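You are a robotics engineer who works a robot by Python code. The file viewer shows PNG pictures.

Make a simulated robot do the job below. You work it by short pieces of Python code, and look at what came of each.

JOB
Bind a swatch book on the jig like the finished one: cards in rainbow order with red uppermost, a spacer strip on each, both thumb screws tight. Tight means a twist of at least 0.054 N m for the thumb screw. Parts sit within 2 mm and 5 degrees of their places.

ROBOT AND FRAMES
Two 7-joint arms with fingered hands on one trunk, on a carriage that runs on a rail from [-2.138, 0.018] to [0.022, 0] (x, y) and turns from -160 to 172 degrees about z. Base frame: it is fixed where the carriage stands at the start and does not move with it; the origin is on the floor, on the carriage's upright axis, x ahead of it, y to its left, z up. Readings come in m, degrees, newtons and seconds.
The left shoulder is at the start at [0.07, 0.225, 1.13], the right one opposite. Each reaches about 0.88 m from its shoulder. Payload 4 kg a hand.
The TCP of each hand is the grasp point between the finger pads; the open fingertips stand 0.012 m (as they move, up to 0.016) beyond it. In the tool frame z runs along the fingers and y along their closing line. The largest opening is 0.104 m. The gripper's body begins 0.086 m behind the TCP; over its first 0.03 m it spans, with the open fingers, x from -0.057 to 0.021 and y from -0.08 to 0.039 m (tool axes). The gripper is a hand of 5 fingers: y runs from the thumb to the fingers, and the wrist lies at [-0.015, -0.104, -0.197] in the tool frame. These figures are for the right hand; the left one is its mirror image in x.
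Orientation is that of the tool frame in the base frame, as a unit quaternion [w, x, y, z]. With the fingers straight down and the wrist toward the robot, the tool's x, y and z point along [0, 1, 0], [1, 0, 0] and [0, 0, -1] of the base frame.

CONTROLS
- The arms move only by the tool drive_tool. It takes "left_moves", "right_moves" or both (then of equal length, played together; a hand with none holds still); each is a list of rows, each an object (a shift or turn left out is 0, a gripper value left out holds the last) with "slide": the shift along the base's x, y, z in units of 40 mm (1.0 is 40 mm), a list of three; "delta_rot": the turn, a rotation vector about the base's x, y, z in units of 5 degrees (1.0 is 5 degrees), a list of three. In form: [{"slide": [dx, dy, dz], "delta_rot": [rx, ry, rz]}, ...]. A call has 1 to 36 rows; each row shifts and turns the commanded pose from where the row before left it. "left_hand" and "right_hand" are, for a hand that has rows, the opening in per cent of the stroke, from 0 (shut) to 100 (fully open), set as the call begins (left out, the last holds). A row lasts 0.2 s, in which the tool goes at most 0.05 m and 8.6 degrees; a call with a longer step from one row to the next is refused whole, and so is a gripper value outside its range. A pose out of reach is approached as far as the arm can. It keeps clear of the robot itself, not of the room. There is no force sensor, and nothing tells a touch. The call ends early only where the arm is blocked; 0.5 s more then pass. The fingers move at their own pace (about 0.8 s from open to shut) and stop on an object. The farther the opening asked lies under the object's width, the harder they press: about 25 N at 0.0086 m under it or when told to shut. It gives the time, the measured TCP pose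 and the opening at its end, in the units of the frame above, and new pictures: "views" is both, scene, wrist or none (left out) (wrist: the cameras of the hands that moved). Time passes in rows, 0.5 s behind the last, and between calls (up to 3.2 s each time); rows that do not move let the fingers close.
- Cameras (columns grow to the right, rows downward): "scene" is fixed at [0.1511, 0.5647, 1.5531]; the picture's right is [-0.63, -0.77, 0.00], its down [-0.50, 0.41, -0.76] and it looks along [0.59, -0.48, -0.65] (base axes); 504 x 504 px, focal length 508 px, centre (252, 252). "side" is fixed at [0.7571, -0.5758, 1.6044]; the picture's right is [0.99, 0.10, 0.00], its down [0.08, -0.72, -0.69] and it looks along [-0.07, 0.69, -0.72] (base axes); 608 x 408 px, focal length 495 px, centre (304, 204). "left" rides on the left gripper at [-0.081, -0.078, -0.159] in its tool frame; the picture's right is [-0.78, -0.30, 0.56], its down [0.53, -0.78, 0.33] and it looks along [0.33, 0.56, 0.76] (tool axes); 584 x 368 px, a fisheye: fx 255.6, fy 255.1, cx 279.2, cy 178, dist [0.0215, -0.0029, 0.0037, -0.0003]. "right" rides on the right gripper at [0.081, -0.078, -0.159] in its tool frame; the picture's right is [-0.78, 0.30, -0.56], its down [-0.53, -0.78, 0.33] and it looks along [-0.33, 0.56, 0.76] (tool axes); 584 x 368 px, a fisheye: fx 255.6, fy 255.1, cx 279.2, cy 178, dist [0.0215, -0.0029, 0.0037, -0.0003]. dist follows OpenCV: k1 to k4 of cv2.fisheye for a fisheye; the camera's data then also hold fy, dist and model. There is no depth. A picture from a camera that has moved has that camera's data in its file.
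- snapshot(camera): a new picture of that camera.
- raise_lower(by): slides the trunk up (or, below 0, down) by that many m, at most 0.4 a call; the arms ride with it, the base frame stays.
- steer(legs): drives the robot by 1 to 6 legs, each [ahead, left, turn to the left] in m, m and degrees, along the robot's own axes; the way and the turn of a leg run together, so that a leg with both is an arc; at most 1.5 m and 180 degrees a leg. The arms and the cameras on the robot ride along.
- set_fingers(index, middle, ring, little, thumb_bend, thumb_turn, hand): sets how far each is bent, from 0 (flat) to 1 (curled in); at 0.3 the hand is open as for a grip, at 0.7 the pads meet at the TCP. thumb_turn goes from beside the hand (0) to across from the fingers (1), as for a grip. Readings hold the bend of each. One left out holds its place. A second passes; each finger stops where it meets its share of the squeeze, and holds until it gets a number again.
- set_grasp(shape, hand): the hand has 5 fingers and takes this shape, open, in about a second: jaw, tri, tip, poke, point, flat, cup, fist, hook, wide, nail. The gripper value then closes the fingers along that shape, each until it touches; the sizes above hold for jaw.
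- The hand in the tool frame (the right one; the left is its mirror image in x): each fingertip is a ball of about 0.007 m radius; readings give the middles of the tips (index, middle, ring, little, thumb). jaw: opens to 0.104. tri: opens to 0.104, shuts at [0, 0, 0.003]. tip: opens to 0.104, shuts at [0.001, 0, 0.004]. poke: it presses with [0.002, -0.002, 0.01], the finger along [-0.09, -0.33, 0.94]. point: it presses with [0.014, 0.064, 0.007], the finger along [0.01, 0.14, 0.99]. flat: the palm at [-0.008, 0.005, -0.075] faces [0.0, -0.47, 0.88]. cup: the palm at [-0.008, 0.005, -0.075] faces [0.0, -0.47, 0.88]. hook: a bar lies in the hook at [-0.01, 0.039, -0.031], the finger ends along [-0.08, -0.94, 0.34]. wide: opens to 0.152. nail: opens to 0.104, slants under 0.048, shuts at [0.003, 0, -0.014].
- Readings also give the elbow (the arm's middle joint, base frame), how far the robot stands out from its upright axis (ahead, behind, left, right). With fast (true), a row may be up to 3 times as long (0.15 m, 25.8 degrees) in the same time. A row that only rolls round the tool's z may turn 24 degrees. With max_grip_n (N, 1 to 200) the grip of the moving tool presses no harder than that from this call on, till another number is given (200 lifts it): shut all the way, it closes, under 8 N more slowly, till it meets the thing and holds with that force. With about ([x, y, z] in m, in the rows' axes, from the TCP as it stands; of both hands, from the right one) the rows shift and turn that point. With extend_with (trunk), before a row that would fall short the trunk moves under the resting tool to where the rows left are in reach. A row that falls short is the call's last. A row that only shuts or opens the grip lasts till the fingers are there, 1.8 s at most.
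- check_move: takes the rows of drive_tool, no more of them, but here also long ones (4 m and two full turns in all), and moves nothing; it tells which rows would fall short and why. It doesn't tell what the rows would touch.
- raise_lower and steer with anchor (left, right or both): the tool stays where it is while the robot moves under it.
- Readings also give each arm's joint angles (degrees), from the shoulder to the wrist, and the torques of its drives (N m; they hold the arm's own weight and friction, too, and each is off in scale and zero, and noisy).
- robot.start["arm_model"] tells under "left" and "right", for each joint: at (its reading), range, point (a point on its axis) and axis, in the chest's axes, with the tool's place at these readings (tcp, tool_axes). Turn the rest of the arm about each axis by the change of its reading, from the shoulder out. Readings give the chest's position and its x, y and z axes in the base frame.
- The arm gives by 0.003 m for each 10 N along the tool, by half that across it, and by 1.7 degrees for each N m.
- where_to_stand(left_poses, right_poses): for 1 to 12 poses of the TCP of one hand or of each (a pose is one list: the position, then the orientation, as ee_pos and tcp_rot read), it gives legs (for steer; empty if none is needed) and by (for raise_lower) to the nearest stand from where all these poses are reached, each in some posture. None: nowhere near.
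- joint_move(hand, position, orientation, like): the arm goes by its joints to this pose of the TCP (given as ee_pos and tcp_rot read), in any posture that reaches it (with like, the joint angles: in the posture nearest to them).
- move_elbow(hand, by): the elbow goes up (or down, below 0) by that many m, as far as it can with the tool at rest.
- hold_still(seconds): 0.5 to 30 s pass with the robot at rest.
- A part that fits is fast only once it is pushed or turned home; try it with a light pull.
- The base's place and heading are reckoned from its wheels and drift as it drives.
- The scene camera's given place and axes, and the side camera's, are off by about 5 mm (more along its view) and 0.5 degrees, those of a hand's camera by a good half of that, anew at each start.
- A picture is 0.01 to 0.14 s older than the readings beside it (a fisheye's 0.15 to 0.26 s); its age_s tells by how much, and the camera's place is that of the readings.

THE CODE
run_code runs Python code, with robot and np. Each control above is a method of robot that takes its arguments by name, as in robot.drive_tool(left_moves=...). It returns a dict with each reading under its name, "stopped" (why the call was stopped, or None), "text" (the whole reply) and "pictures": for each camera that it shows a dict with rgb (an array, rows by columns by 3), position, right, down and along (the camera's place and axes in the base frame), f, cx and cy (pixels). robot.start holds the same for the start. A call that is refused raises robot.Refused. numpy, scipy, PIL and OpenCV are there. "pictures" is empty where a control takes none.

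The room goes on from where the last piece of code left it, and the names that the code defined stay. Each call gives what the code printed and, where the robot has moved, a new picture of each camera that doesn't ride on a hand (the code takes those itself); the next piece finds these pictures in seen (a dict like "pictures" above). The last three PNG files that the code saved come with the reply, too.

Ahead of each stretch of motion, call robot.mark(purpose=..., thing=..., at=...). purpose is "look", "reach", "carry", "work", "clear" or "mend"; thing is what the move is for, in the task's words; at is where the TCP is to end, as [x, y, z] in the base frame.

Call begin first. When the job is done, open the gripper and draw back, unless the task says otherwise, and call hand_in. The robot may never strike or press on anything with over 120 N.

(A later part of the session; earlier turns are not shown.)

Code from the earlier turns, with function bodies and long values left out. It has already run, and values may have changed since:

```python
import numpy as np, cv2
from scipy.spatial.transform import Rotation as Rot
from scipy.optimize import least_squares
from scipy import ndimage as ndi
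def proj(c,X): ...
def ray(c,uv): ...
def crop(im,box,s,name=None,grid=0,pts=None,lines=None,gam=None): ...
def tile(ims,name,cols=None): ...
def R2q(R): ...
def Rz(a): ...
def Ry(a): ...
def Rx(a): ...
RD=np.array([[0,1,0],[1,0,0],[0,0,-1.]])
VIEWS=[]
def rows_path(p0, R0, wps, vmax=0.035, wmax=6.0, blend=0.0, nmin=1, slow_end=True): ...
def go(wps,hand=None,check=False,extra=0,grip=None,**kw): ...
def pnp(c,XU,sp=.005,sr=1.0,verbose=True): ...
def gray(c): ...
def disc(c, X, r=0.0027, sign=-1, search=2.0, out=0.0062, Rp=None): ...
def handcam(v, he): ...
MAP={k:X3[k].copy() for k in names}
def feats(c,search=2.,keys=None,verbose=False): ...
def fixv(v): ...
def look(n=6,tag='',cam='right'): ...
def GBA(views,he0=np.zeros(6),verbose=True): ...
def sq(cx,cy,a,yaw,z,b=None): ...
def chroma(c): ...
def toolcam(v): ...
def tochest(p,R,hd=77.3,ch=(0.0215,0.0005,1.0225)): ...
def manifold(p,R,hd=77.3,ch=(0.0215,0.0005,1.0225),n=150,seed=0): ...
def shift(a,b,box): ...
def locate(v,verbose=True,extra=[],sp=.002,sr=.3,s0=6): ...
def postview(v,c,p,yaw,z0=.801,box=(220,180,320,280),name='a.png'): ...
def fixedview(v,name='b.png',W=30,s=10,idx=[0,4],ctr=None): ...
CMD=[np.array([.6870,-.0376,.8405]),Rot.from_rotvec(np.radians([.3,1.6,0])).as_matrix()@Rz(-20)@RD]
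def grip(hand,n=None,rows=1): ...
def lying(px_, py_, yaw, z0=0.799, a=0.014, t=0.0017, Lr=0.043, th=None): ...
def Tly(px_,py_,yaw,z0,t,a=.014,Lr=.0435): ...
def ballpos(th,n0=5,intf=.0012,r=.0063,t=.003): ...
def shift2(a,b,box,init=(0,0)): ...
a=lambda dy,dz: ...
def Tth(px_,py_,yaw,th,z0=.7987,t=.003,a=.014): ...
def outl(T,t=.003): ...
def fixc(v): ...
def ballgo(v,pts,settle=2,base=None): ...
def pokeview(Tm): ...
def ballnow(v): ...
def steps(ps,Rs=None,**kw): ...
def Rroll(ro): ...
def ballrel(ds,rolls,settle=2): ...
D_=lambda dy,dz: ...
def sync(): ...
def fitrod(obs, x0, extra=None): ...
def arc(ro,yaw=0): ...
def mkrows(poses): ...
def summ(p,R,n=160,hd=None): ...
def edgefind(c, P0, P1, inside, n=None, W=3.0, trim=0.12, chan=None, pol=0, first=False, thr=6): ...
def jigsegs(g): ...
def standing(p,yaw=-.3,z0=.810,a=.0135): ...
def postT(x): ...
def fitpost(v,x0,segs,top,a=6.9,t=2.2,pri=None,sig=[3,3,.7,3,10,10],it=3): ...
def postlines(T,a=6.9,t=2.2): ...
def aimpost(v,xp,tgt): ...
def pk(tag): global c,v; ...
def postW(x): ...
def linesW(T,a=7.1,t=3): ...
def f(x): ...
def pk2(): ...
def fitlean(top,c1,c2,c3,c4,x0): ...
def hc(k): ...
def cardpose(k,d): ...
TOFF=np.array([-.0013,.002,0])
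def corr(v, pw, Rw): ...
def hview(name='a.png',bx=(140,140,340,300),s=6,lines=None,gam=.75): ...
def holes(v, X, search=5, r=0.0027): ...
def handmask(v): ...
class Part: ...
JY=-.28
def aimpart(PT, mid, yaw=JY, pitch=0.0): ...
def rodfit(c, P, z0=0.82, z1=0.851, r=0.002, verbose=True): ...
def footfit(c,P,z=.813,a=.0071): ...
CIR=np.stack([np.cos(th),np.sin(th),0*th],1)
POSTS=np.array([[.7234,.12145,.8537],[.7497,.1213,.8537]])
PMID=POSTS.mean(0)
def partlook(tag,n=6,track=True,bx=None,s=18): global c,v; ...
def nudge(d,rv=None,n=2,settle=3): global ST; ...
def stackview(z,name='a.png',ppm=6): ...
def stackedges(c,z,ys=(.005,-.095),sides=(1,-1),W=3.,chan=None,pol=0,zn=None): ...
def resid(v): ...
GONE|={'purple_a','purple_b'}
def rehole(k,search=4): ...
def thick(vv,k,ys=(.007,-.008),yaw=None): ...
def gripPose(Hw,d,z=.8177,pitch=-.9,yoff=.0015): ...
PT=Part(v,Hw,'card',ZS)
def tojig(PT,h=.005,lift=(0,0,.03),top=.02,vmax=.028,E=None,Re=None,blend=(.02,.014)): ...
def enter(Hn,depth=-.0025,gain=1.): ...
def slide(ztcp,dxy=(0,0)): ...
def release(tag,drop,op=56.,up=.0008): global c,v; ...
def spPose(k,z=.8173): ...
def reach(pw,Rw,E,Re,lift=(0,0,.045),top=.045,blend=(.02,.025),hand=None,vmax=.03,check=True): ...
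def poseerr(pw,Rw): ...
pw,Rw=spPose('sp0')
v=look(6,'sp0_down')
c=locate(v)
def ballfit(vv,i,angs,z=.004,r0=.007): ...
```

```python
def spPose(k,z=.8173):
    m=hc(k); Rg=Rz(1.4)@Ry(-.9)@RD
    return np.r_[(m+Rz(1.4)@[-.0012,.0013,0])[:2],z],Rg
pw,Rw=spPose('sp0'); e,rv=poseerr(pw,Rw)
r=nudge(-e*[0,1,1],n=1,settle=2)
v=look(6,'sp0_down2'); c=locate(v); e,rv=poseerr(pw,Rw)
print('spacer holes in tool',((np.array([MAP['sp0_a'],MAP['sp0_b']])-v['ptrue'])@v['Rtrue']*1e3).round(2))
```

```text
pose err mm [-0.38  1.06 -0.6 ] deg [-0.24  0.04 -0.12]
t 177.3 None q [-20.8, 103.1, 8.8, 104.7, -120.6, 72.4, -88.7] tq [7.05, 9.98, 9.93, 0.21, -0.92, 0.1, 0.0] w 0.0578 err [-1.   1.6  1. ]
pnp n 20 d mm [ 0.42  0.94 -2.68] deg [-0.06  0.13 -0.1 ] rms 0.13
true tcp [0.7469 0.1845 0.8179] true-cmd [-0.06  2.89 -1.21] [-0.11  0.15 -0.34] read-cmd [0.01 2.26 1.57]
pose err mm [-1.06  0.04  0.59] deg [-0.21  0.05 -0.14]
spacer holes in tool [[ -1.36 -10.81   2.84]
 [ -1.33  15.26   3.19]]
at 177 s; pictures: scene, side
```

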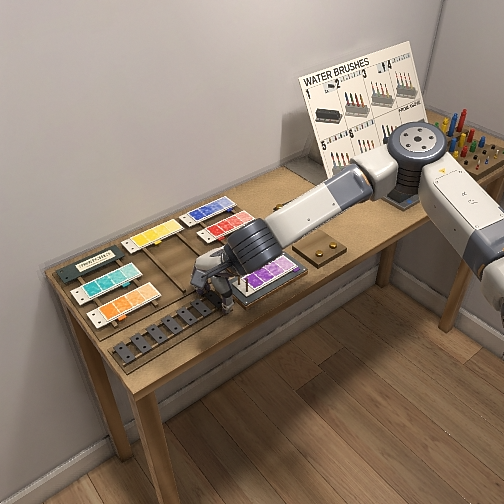

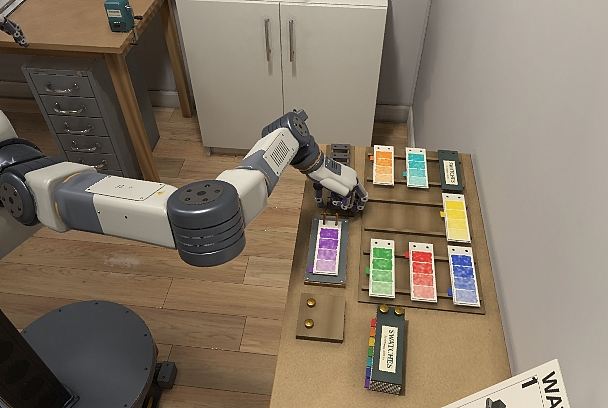

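```python
class Spacer:
    kind='sp'
    def __init__(s,v,k):
        Hw=np.array([MAP[k+'_a'],MAP[k+'_b']]); o=Hw.mean(0); X=Hw[1]-Hw[0]; X[2]=0; X/=np.linalg.norm(X); Rw=np.array([X,np.cross([0,0,1.],X),[0,0,1.]]).T
        s.R0=v['Rtrue'].T@Rw; s.t0=v['Rtrue'].T@(o-v['ptrue']); s.x=np.zeros(6); s.xp=np.zeros(6)
    pose=Part.pose; T=Part.T; holes=Part.holes
    def track(s,v,x0=None,sig=(2,2,.3,.7,1.5,3),verbose=True,W0=3.):
        ct=toolcam(v); x=np.array(s.x if x0 is None else x0,float); a,b=.024,.010
        # silhouette edges: seen from -x,+y the far edges are top edges, the near ones bottom edges
        segs=[((a,b,-.002),(-a+.004,b,-.002)),((a,-b,0),(-a+.004,-b,0)),((a,b,0),(a,-b,0)),((-a,b,-.002),(-a,-b,-.002))]
        for it in range(3):
            M=[]
            for j,(P0,P1) in enumerate(segs[:2]):
                P0=np.array(P0);P1=np.array(P1)
                for t,u,nn,m in edgefind(ct,s.T(P0,x),s.T(P1,x),s.T([0,0,0],x),n=20,W=W0 if it==0 else 1.6,trim=.06,thr=4,pol=1): M.append((P0+t*(P1-P0),u,nn))
            H=[]
            for h in (np.array([-.013,0,0]),np.array([.013,0,0])):
                th=np.linspace(0,2*np.pi,24,endpoint=False); u0=proj(ct,s.T(h,x)); g=v['f32']
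                for q in th:
                    P=h+.0029*np.array([np.cos(q),np.sin(q),0]); u=proj(ct,s.T(P,x)); d=(u-u0)/np.linalg.norm(u-u0); ss=np.arange(-2,2.01,.2); Q=(u+ss[:,None]*d).astype(np.float32)
                    pr=cv2.remap(g,Q[:,:1],Q[:,1:],cv2.INTER_CUBIC)[:,0]; gr=np.linalg.norm(ndi.gaussian_filter1d(pr,1.5,axis=0,order=1),axis=1)*5; k=np.argmax(gr[2:-2])+2
                    if gr[k]>5 and 2<k<len(ss)-3: H.append((P,u+ss[k]*d,d))
            def f(x): return np.r_[[(proj(ct,s.T(P,x))-u)@nn/.3 for P,u,nn in M],[(proj(ct,s.T(P,x))-u)@nn/.6 for P,u,nn in H],(x-s.xp)/np.array(sig)]
            o=least_squares(f,x,loss='soft_l1'); x=o.x
        s.x=x; s.M=M; s.H=H
        if verbose: print('track',x.round(2),'n',len(M),len(H),'rms %.2f'%np.sqrt(np.mean(o.fun**2)),'holes(tool mm)',(s.holes()*1000).round(2).tolist())
        return x
    def lines(s,v):
        ct=toolcam(v); B=np.array([[24,10,0],[24,-10,0],[-24,-10,0],[-24,10,0],[24,10,0]])/1e3
        return [proj(ct,s.T(B))]+[proj(ct,s.T(np.array([x,0,0])+CIR*.0029)) for x in (-.013,.013)]
def spview():
    im=np.clip(v['f32'],0,255).astype(np.uint8); bx=(238,175,312,275)
    tile([crop(im,bx,10,grid=10,gam=.65),crop(im,bx,10,grid=10,gam=.65,lines=PT.lines(v),pts=[u for _,u,_ in PT.M+PT.H])],'a.png')
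PT=Spacer(v,'sp0'); PT.track(v); PT.x[:]=0
GONE|={'sp0_a','sp0_b'}
r=steps([CMD[0]+[.0005,0,-.0003]]*3,right_hand=40.,max_grip_n=4)
v0=v; v=look(6,'sp0_grip'); c=locate(v); e,rv=poseerr(pw,Rw); PT=Spacer(v,'sp0'); PT.track(v); spview()
```

```text
track [ -0.01  -0.4   -0.13  -0.08 -10.83  -0.19] n 35 48 rms 1.45 holes(tool mm) [[-1.17, -11.18, 2.48], [-1.11, 14.82, 2.83]]
t 178.5 stopped None tcp [0.7482, 0.1833, 0.8189] rotv [-0.41 -1.05  1.3 ] w 0.0457 tri
  q [-20.6, 102.9, 8.7, 104.6, -120.6, 72.3, -88.9] elbow [0.5717, -0.1351, 1.096] chest [0.02, 0.0, 1.0273] base [0.0236, 0.0014, 64.3]
  bend [0.53, 0.53, 0.98, 0.99, 0.52, 1.0] tips [[0.0088, 0.0281, 0.0034], [-0.009, 0.0286, 0.0031], [-0.0253, -0.0067, -0.0589], [-0.036, -0.0083, -0.0663], [0.0, -0.0308, 0.0027]]
  tq [8.41, 9.4, 9.85, 0.3, -0.91, 0.21, -0.06]
err [0.7 1.7 0.1]
pnp n 19 d mm [-0.65  1.5  -0.96] deg [ 0.   -0.02  0.02] rms 0.15
true tcp [0.7476 0.1839 0.8178] true-cmd [ 0.13  2.26 -1.02] [-0.11  0.16 -0.35] read-cmd [ 0.68  0.73 -0.1 ]
pose err mm [-0.38 -0.59  0.48] deg [-0.21  0.07 -0.15]
track [-0.34  0.21 -0.14 -0.28 -5.9  -0.96] n 32 48 rms 1.04 holes(tool mm) [[-1.12, -11.23, 2.55], [-0.68, 14.77, 2.82]]
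at 179 s; pictures: scene, side, a.png
```

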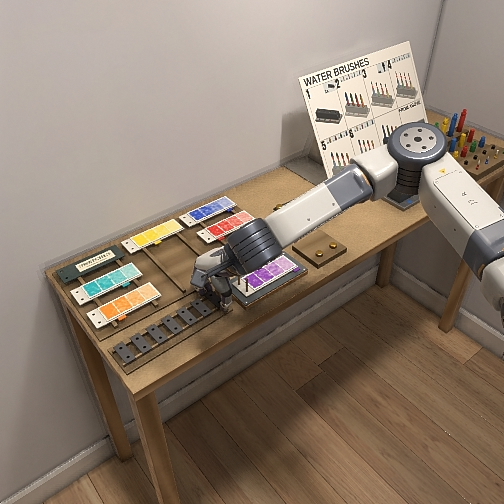

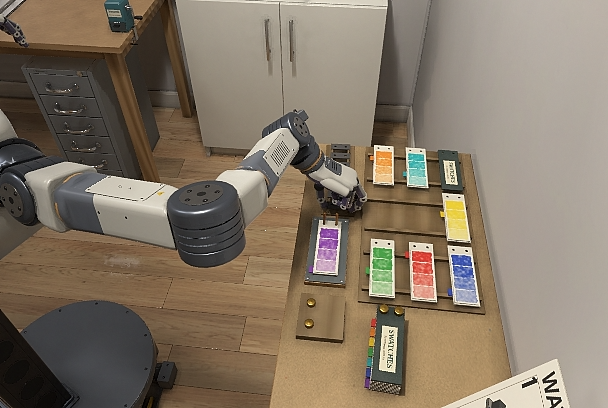

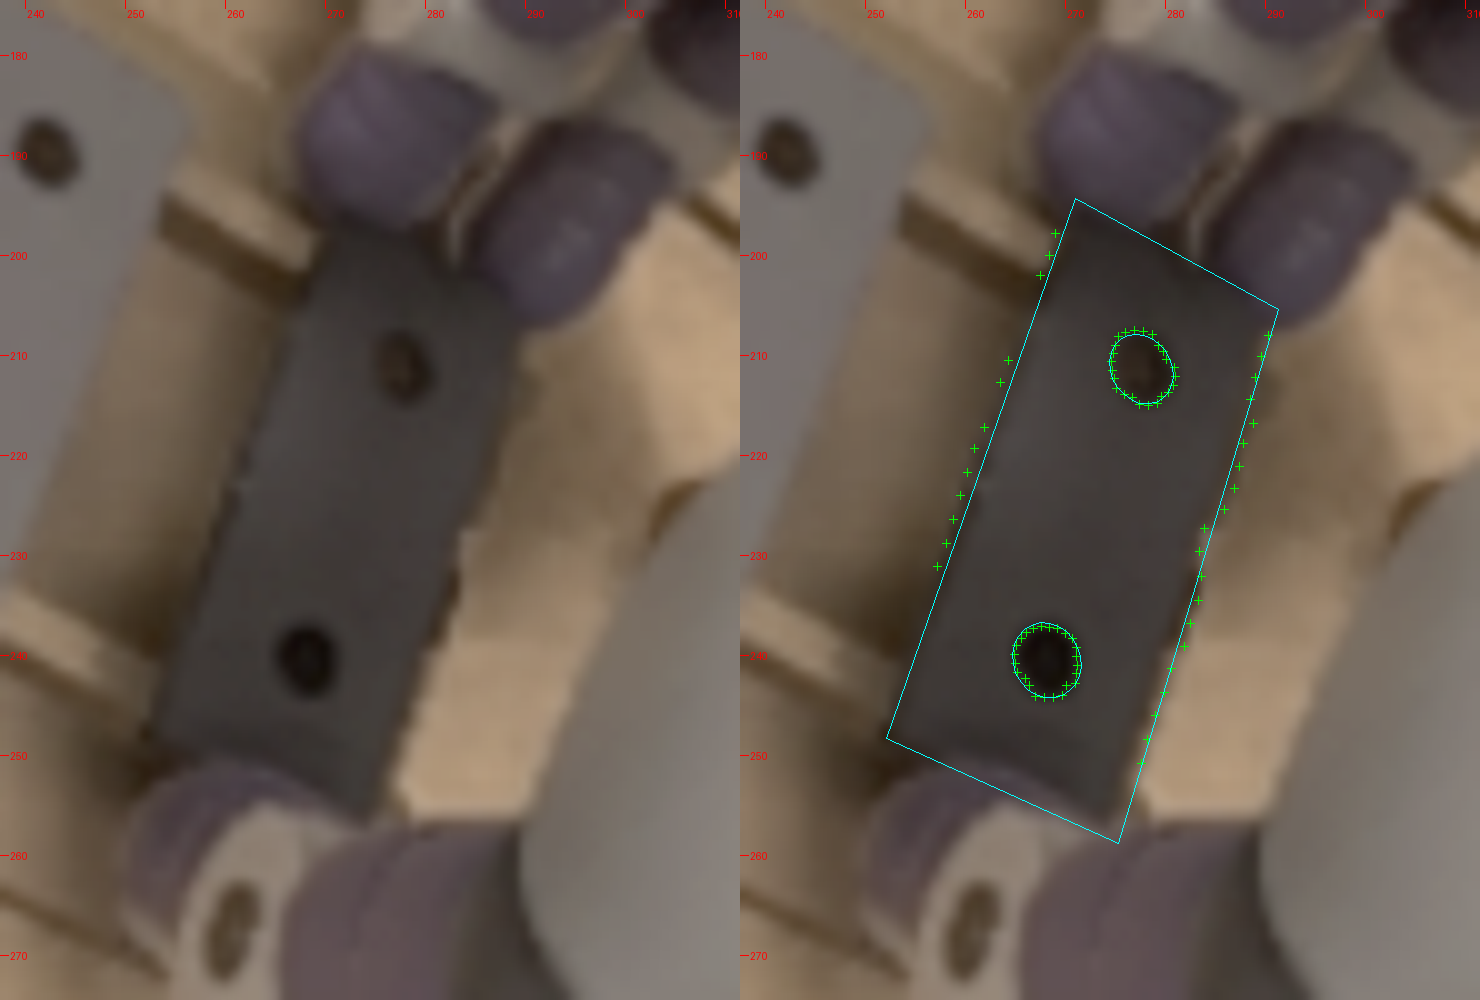

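```python
def sptrack(s,v,x0=None,sig=(2,2,.15,.3,.3,3),verbose=True,W0=2.5):
    ct=toolcam(v); x=np.r_[s.x if x0 is None else x0,0.]; a,b=.024,.010; g=v['f32']
    segs=[((a-.003,b,-.002),(-a+.004,b,-.002)),((a-.003,-b,0),(-a+.004,-b,0))]
    val=lambda P:ndi.map_coordinates(g.mean(2),proj(ct,s.T(np.array(P),x[:6]))[::-1,None],order=1)[0]
    for it in range(3):
        M=[]
        for j,(P0,P1) in enumerate(segs):
            P0=np.array(P0);P1=np.array(P1)
            for t,u,nn,m in edgefind(ct,s.T(P0,x[:6]),s.T(P1,x[:6]),s.T([0,0,0],x[:6]),n=20,W=W0 if it==0 else 1.6,trim=.03,thr=8,pol=1): M.append((P0+t*(P1-P0),u,nn))
        H=[]
        for h in (np.array([-.013,0,0]),np.array([.013,0,0])):
            bright=val(h-[0,0,.001])>val(h*.5)+5; u0=proj(ct,s.T(h-[0,0,.001*bright],x[:6]))
            for q in np.linspace(0,2*np.pi,24,endpoint=False):
                P=h+.0029*np.array([np.cos(q),np.sin(q),0])
                if bright:
                    P2=P-[0,0,.002]
                    if np.linalg.norm(proj(ct,s.T(P2,x[:6]))-u0)<np.linalg.norm(proj(ct,s.T(P,x[:6]))-u0): P=P2
                u=proj(ct,s.T(P,x[:6])); d=(u-u0)/np.linalg.norm(u-u0); ss=np.arange(-2,2.01,.2); Q=(u+ss[:,None]*d).astype(np.float32)
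                pr=cv2.remap(g,Q[:,:1],Q[:,1:],cv2.INTER_CUBIC)[:,0].mean(1); gr=ndi.gaussian_filter1d(pr,1.5,order=1)*5*(-1 if bright else 1); k=np.argmax(gr[2:-2])+2
                if gr[k]>3 and 2<k<len(ss)-3: H.append((P,u+ss[k]*d,d))
        def f(x): return np.r_[[(proj(ct,s.T(P+[0,np.sign(P[1])*x[6]/1e3,0],x[:6]))-u)@nn/.6 for P,u,nn in M],[(proj(ct,s.T(P,x[:6]))-u)@nn/.6 for P,u,nn in H],(x[:6]-s.xp)/np.array(sig),x[6]/1.]
        o=least_squares(f,x,loss='soft_l1'); x=o.x
    s.x=x[:6]; s.M=M; s.H=H
    if verbose: print('track',x.round(2),'n',len(M),len(H),'rms %.2f'%np.sqrt(np.mean(o.fun**2)),'holes(tool mm)',(s.holes()*1000).round(2).tolist())
    return s.x
Spacer.track=sptrack
PT=Spacer(v0,'sp0'); PT.track(v0)
PT=Spacer(v,'sp0'); PT.track(v)
robot.mark(purpose='carry',thing='spacer strip',at=[0.735,0.122,0.826])
p=CMD[0].copy()
r=steps([p+[0,0,z] for z in (.002,.007,.014,.02,.02,.02)])
v=look(6,'sp0_lift'); c=locate(v); PT.track(v); spview()
```

```text
track [-0.14 -0.16 -0.   -0.04 -0.03  0.26  0.67] n 26 48 rms 0.66 holes(tool mm) [[-1.45, -10.95, 2.83], [-1.53, 15.05, 3.19]]
track [-0.44  0.34 -0.02 -0.09 -0.02 -0.54  0.54] n 24 48 rms 0.54 holes(tool mm) [[-1.26, -11.1, 2.71], [-0.98, 14.89, 3.04]]
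t 179.8 stopped None tcp [0.7479, 0.1814, 0.8406] rotv [-0.41 -1.05  1.3 ] w 0.0452 tri
  q [-16.6, 102.6, 9.1, 104.6, -118.9, 75.5, -91.9] elbow [0.5722, -0.1407, 1.0877] chest [0.0212, 0.0003, 1.0224] base [0.0236, 0.0014, 64.3]
  bend [0.53, 0.53, 0.99, 1.0, 0.53, 1.0] tips [[0.0088, 0.0281, 0.0034], [-0.009, 0.0286, 0.0031], [-0.0251, -0.0066, -0.0617], [-0.036, -0.0056, -0.0673], [0.0, -0.0308, 0.0027]]
  tq [6.84, 10.19, 10.51, 0.68, -0.96, 0.18, -0.02]
err [ 0.4 -0.2  1.8]
pnp n 20 d mm [-1.14  0.68 -1.61] deg [ 0.03 -0.1  -0.  ] rms 0.14
true tcp [0.7476 0.1838 0.8379] true-cmd [ 0.1   2.17 -0.9 ] [-0.05  0.05 -0.3 ] read-cmd [0.97 1.4  0.62]
track [-0.38  0.1  -0.03 -0.14 -0.   -0.37 -0.2 ] n 21 37 rms 0.52 holes(tool mm) [[-1.17, -11.34, 2.71], [-0.96, 14.65, 3.02]]
at 180 s; pictures: scene, side, a.png
```

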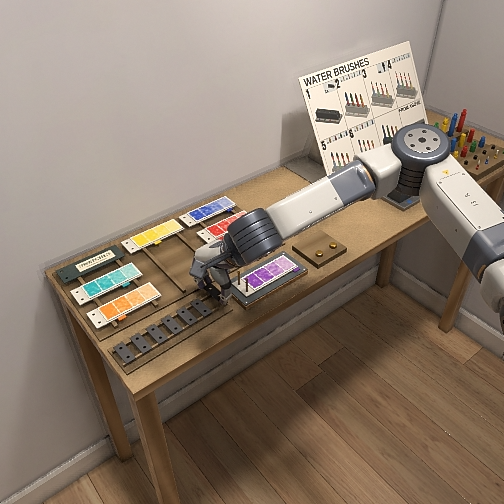

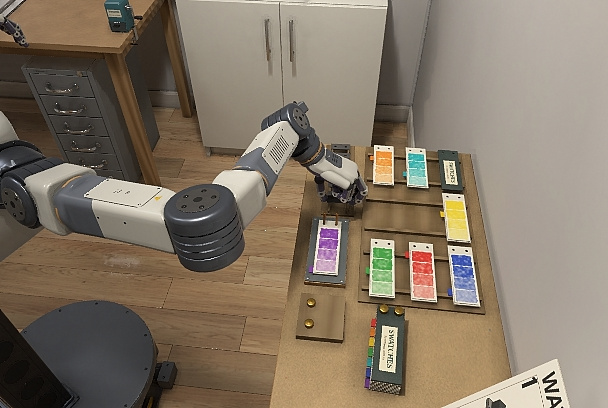

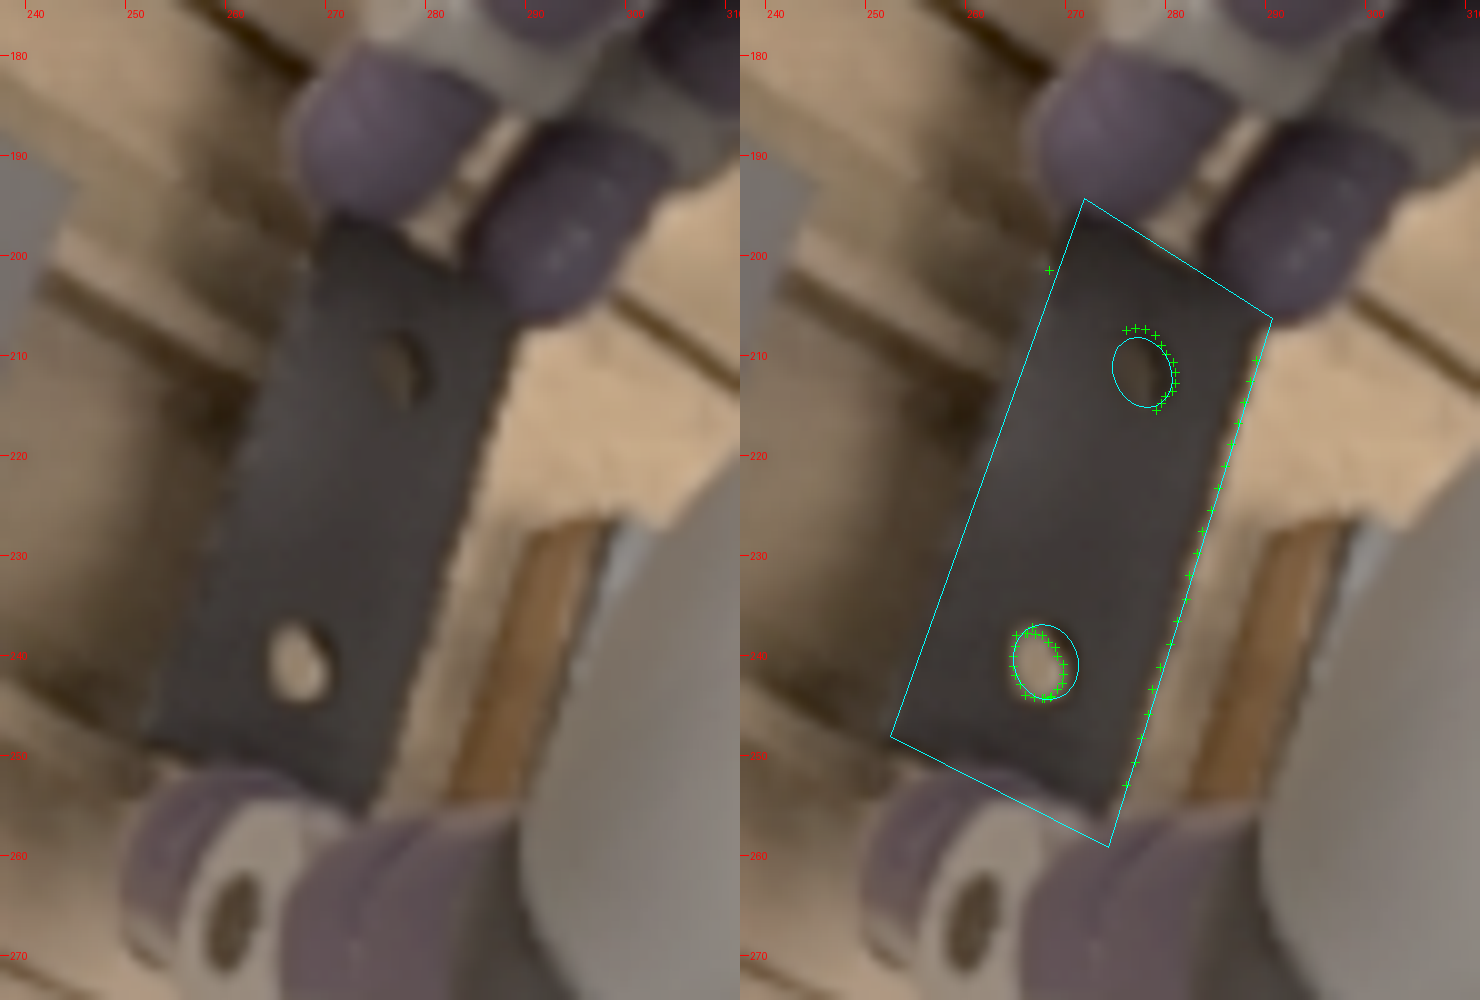

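```python
r=tojig(PT,lift=(-.002,-.008,.04),top=.017,E=np.array([.0005,.0022,-.0008]),Re=[0,.15,-.25],blend=(.02,.012))
Hn=partlook('sp0_al1')
```

```text
t 181.6 stopped None tcp [0.734, 0.1202, 0.8626] rotv [-0.41 -0.73 -0.65] w 0.0452 tri
  q [22.2, 107.4, -29.4, 112.2, -115.9, 73.9, -92.4] elbow [0.5436, -0.1937, 1.118] chest [0.0201, 0.0008, 1.0278] base [0.0236, 0.0014, 64.3]
  bend [0.53, 0.53, 1.0, 1.0, 0.52, 1.0] tips [[0.0075, 0.0288, 0.0042], [-0.009, 0.0286, 0.0031], [-0.0251, -0.0053, -0.0626], [-0.036, -0.0056, -0.0673], [-0.0001, -0.03, 0.003]]
  tq [4.14, 9.47, 10.53, 0.36, -1.02, 0.25, -0.03]
  rows 8 err mm [-0.4 -0.1  0.3] deg [-0.2   0.11 -0.17]
pnp n 22 d mm [-0.1   1.43 -1.79] deg [ 0.03 -0.05  0.05] rms 0.18
true tcp [0.7351 0.1223 0.8611] true-cmd [ 0.74  2.06 -1.26] [-0.02  0.28 -0.16] read-cmd [0.64 0.48 0.51]
track [-0.15  0.65 -0.01 -0.09  0.05 -0.16  0.06] n 34 45 rms 0.83 holes(tool mm) [[-0.91, -10.8, 2.71], [-0.79, 15.2, 3.05]]
holes-posts mm [[0.93, 0.09, 4.56], [0.63, 0.06, 4.48]] mean [0.78 0.07 4.52] rot [ 0.03  0.19 -0.4 ]
at 182 s; pictures: scene, side, a.png
```

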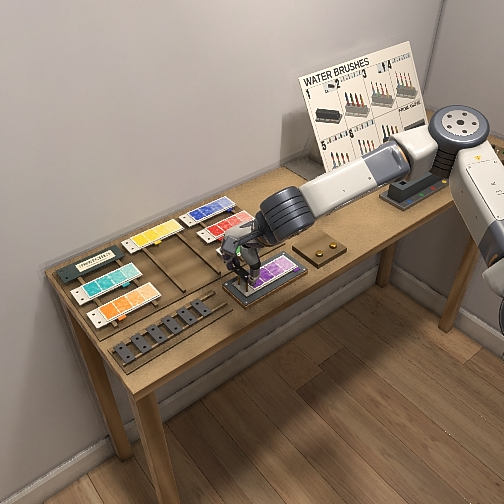

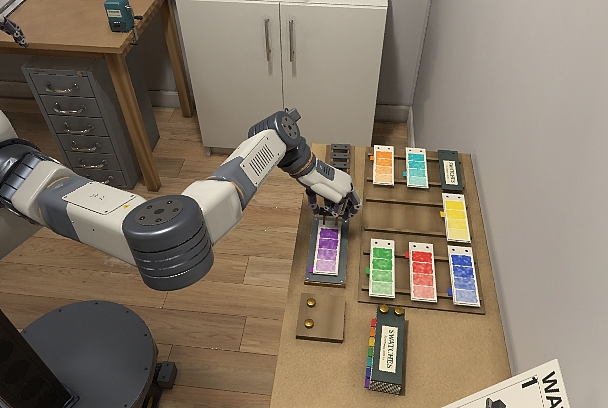

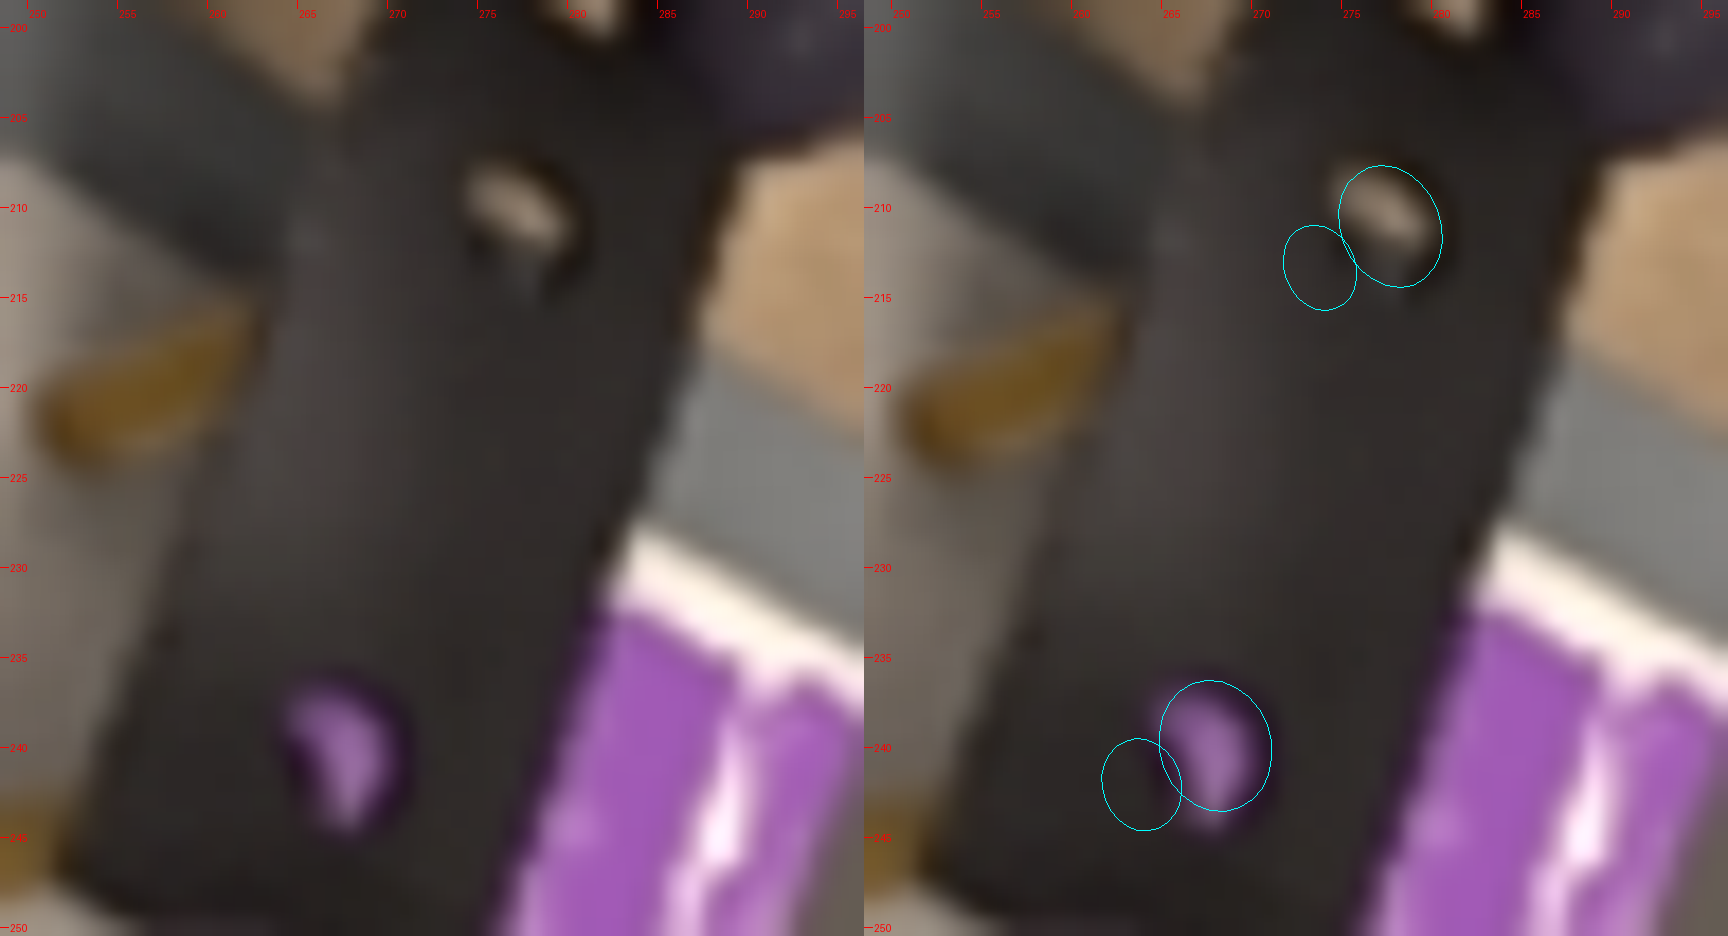

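```python
PT.x=np.array([-.3,.2,-.02,-.1,0,-.3]); Hn=v['ptrue']+PT.holes()@v['Rtrue'].T; print((Hn-POSTS)*1e3)
r=enter(Hn)
Hn=partlook('sp0_in1',track=False)
```

```text
[[ 0.4862863  -0.07888193  4.56698201]
 [ 0.18589625 -0.04694866  4.48734266]]
t 183.1 stopped None tcp [0.7343, 0.1212, 0.8563] rotv [ 0.   -0.97 -0.81] w 0.045 tri
  q [22.2, 107.4, -30.5, 112.6, -116.9, 72.9, -91.2] elbow [0.5436, -0.1937, 1.118] chest [0.0203, 0.0009, 1.0278] base [0.0236, 0.0014, 64.3]
  bend [0.53, 0.53, 1.0, 1.0, 0.52, 1.0] tips [[0.0075, 0.0288, 0.0042], [-0.009, 0.0286, 0.0031], [-0.0251, -0.0053, -0.0626], [-0.036, -0.0056, -0.0673], [-0.0003, -0.031, 0.0032]]
  tq [4.83, 10.09, 9.64, -0.03, -0.92, 0.2, 0.02]
err [0.3 0.9 1. ]
pnp n 23 d mm [-0.75  2.79 -2.34] deg [ 0.05 -0.05 -0.  ] rms 0.21
true tcp [0.7351 0.1225 0.8547] true-cmd [ 1.03  2.2  -0.56] [ 0.3  0.1 -0.2] read-cmd [ 1.64 -0.72  1.77]
holes-posts mm [[0.45, 0.14, -1.84], [0.15, 0.15, -1.76]] mean [ 0.3   0.15 -1.8 ] rot [ 0.32 -0.18 -0.32]
at 183 s; pictures: scene, side, a.png
```

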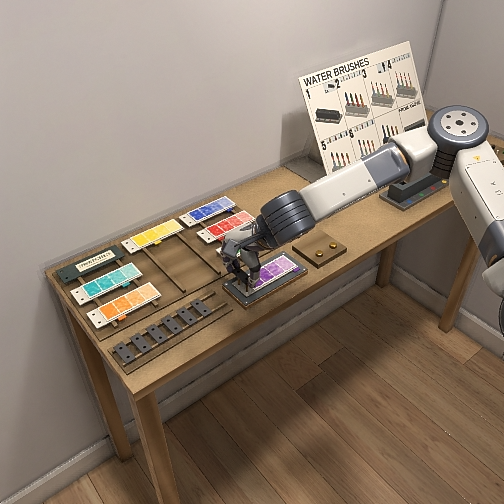

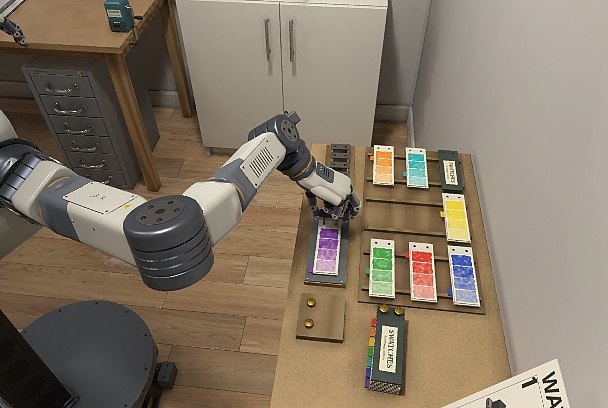

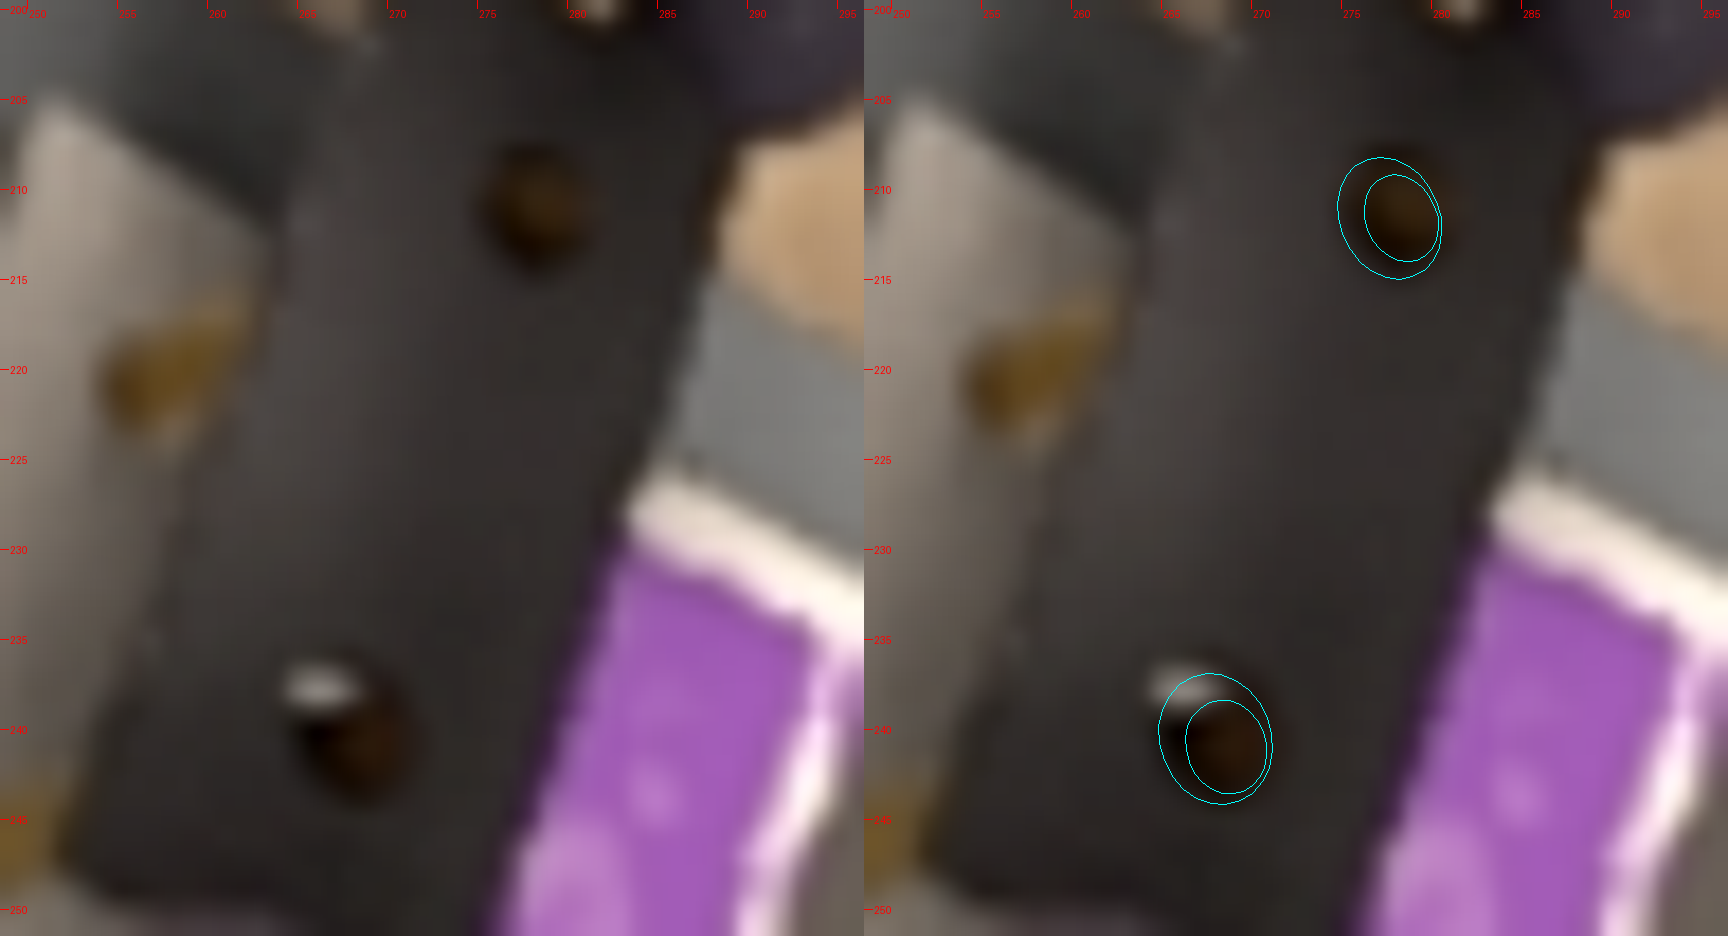

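```python
r=slide(.8256,(-.3,.1))
Hn=partlook('sp0_in2',track=False,bx=(240,180,320,260),s=11)
```

```text
t 184.8 stopped None tcp [0.7353, 0.1217, 0.8291] rotv [ 0.   -0.97 -0.81] w 0.0445 tri
  q [20.7, 105.7, -33.1, 112.9, -120.4, 70.8, -88.2] elbow [0.5459, -0.1895, 1.1107] chest [0.0202, 0.0009, 1.0278] base [0.0236, 0.0014, 64.3]
  bend [0.53, 0.53, 1.0, 1.0, 0.52, 1.0] tips [[0.0085, 0.0291, 0.0039], [-0.009, 0.0286, 0.0031], [-0.0251, -0.0053, -0.0626], [-0.036, -0.0056, -0.0673], [0.0003, -0.0299, 0.0039]]
  tq [4.47, 9.71, 10.07, 0.17, -0.79, 0.1, -0.02]
err [1.6 1.3 2.9]
pnp n 19 d mm [ 0.76  1.01 -1.72] deg [-0.04 -0.07  0.02] rms 0.37
true tcp [0.7341 0.1228 0.8262] true-cmd [0.41 2.4  0.05] [ 0.31  0.14 -0.15] read-cmd [-0.58  1.46  1.61]
holes-posts mm [[-0.48, 0.44, -30.37], [-0.78, 0.47, -30.3]] mean [ -0.63   0.45 -30.34] rot [ 0.33 -0.14 -0.27]
at 185 s; pictures: scene, side, a.png
```

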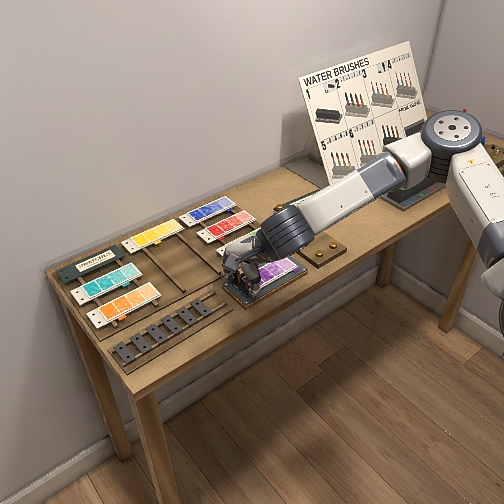

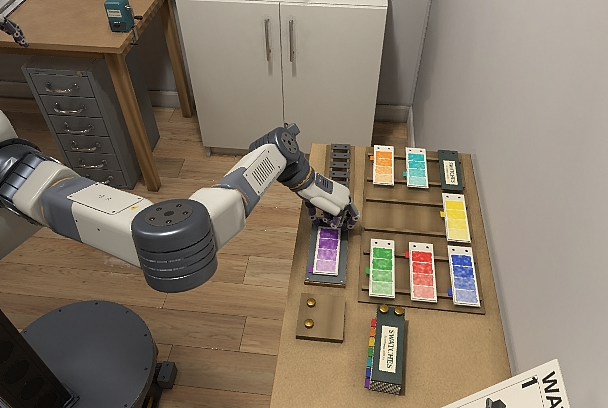

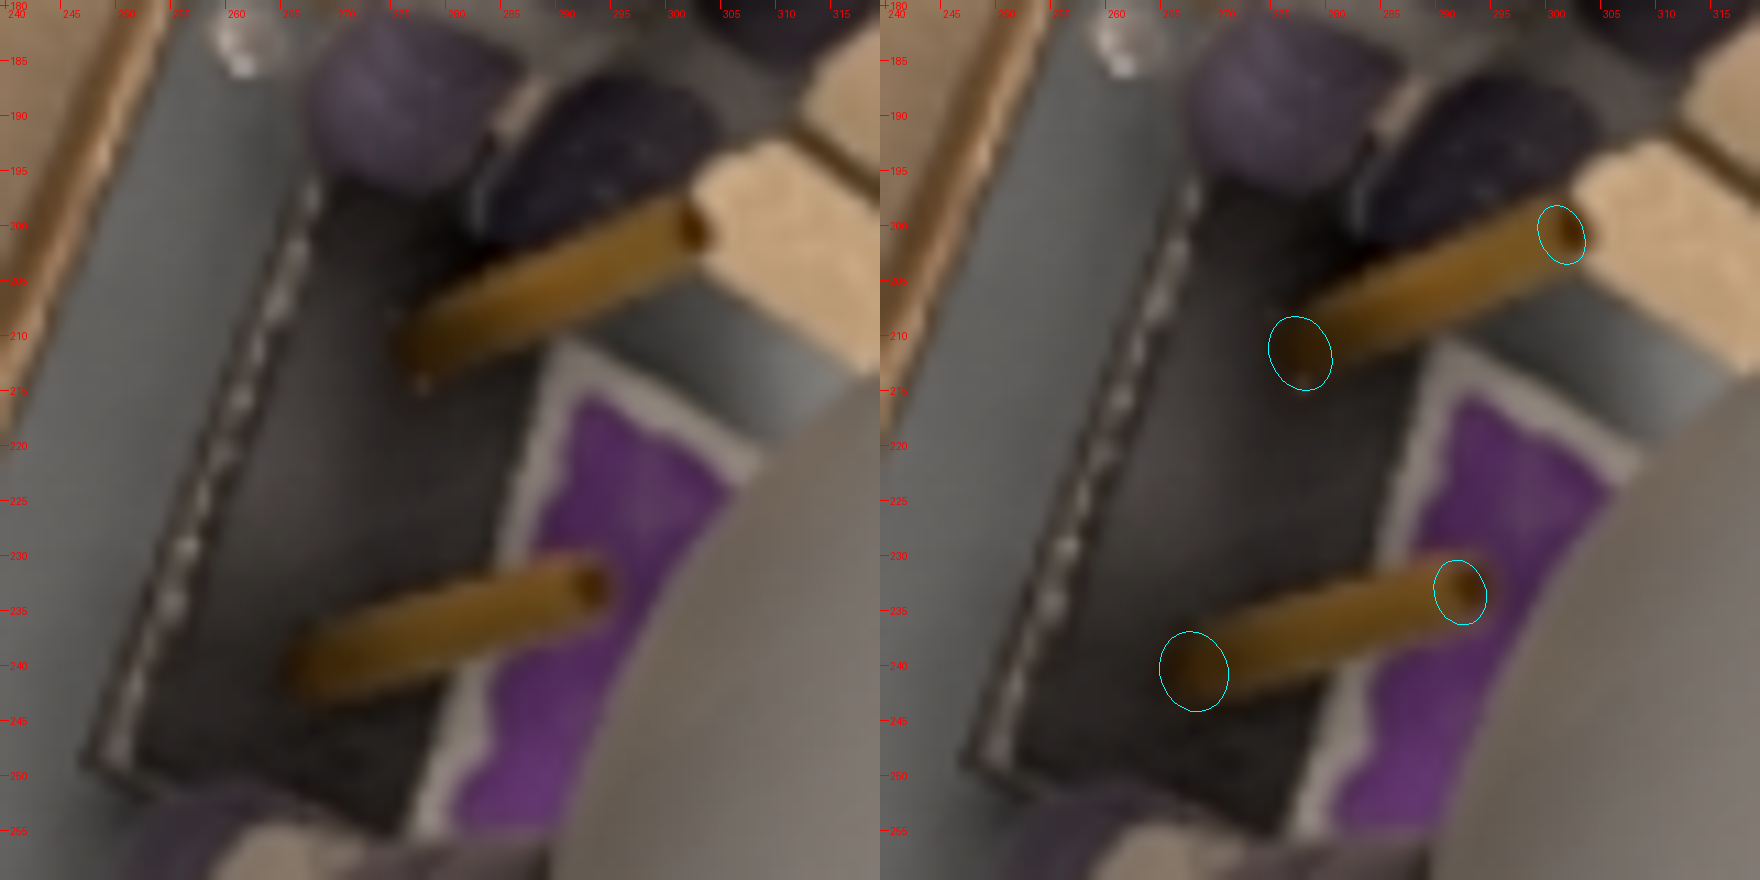

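```python
robot.mark(purpose='clear',thing='spacer strip',at=[0.735,0.122,0.872])
release('sp0_rel',2.)
def spcheck(z):
    R,t=PT.pose(); o=v['ptrue']+v['Rtrue']@t; dz=(o[2]-z)*1e3
    im=np.clip(v['f32'],0,255).astype(np.uint8); bx=(236,180,322,266); Rj=Rz(JY)
    B=np.array([[24,10,0],[24,-10,0],[-24,-10,0],[-24,10,0],[24,10,0]])/1e3@Rj.T+[PMID[0],PMID[1],z]
    Ls=[proj(c,B)]+[proj(c,P+[0,0,-.001]+CIR*.002) for P in POSTS]
    tile([crop(im,bx,10,grid=10,gam=.65),crop(im,bx,10,grid=10,gam=.65,lines=Ls)],'a.png')
spcheck(.8213)
```

```text
t 186.6 stopped None tcp [0.7353, 0.1218, 0.829] rotv [ 0.   -0.97 -0.81] w 0.0582 tri
  q [20.7, 105.7, -33.1, 112.9, -120.4, 70.8, -88.2] elbow [0.5496, -0.1893, 1.1084] chest [0.0203, 0.0009, 1.0278] base [0.0236, 0.0014, 64.3]
  bend [0.47, 0.48, 0.95, 0.96, 0.48, 1.0] tips [[0.0091, 0.0354, 0.0037], [-0.0076, 0.0361, 0.0048], [-0.0249, -0.0053, -0.0556], [-0.0364, -0.0077, -0.0615], [-0.0002, -0.0364, 0.0024]]
  tq [4.67, 9.74, 9.55, 0.37, -0.97, 0.12, -0.1]
err [1.6 1.4 2. ]
pnp n 18 d mm [ 0.73  1.09 -1.91] deg [-0.02 -0.07 -0.  ] rms 0.17
true tcp [0.7341 0.123  0.8259] true-cmd [ 0.39  2.6  -1.05] [ 0.32  0.12 -0.17] read-cmd [-0.53  1.58  0.74]
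at 187 s; pictures: scene, side, a.png
```

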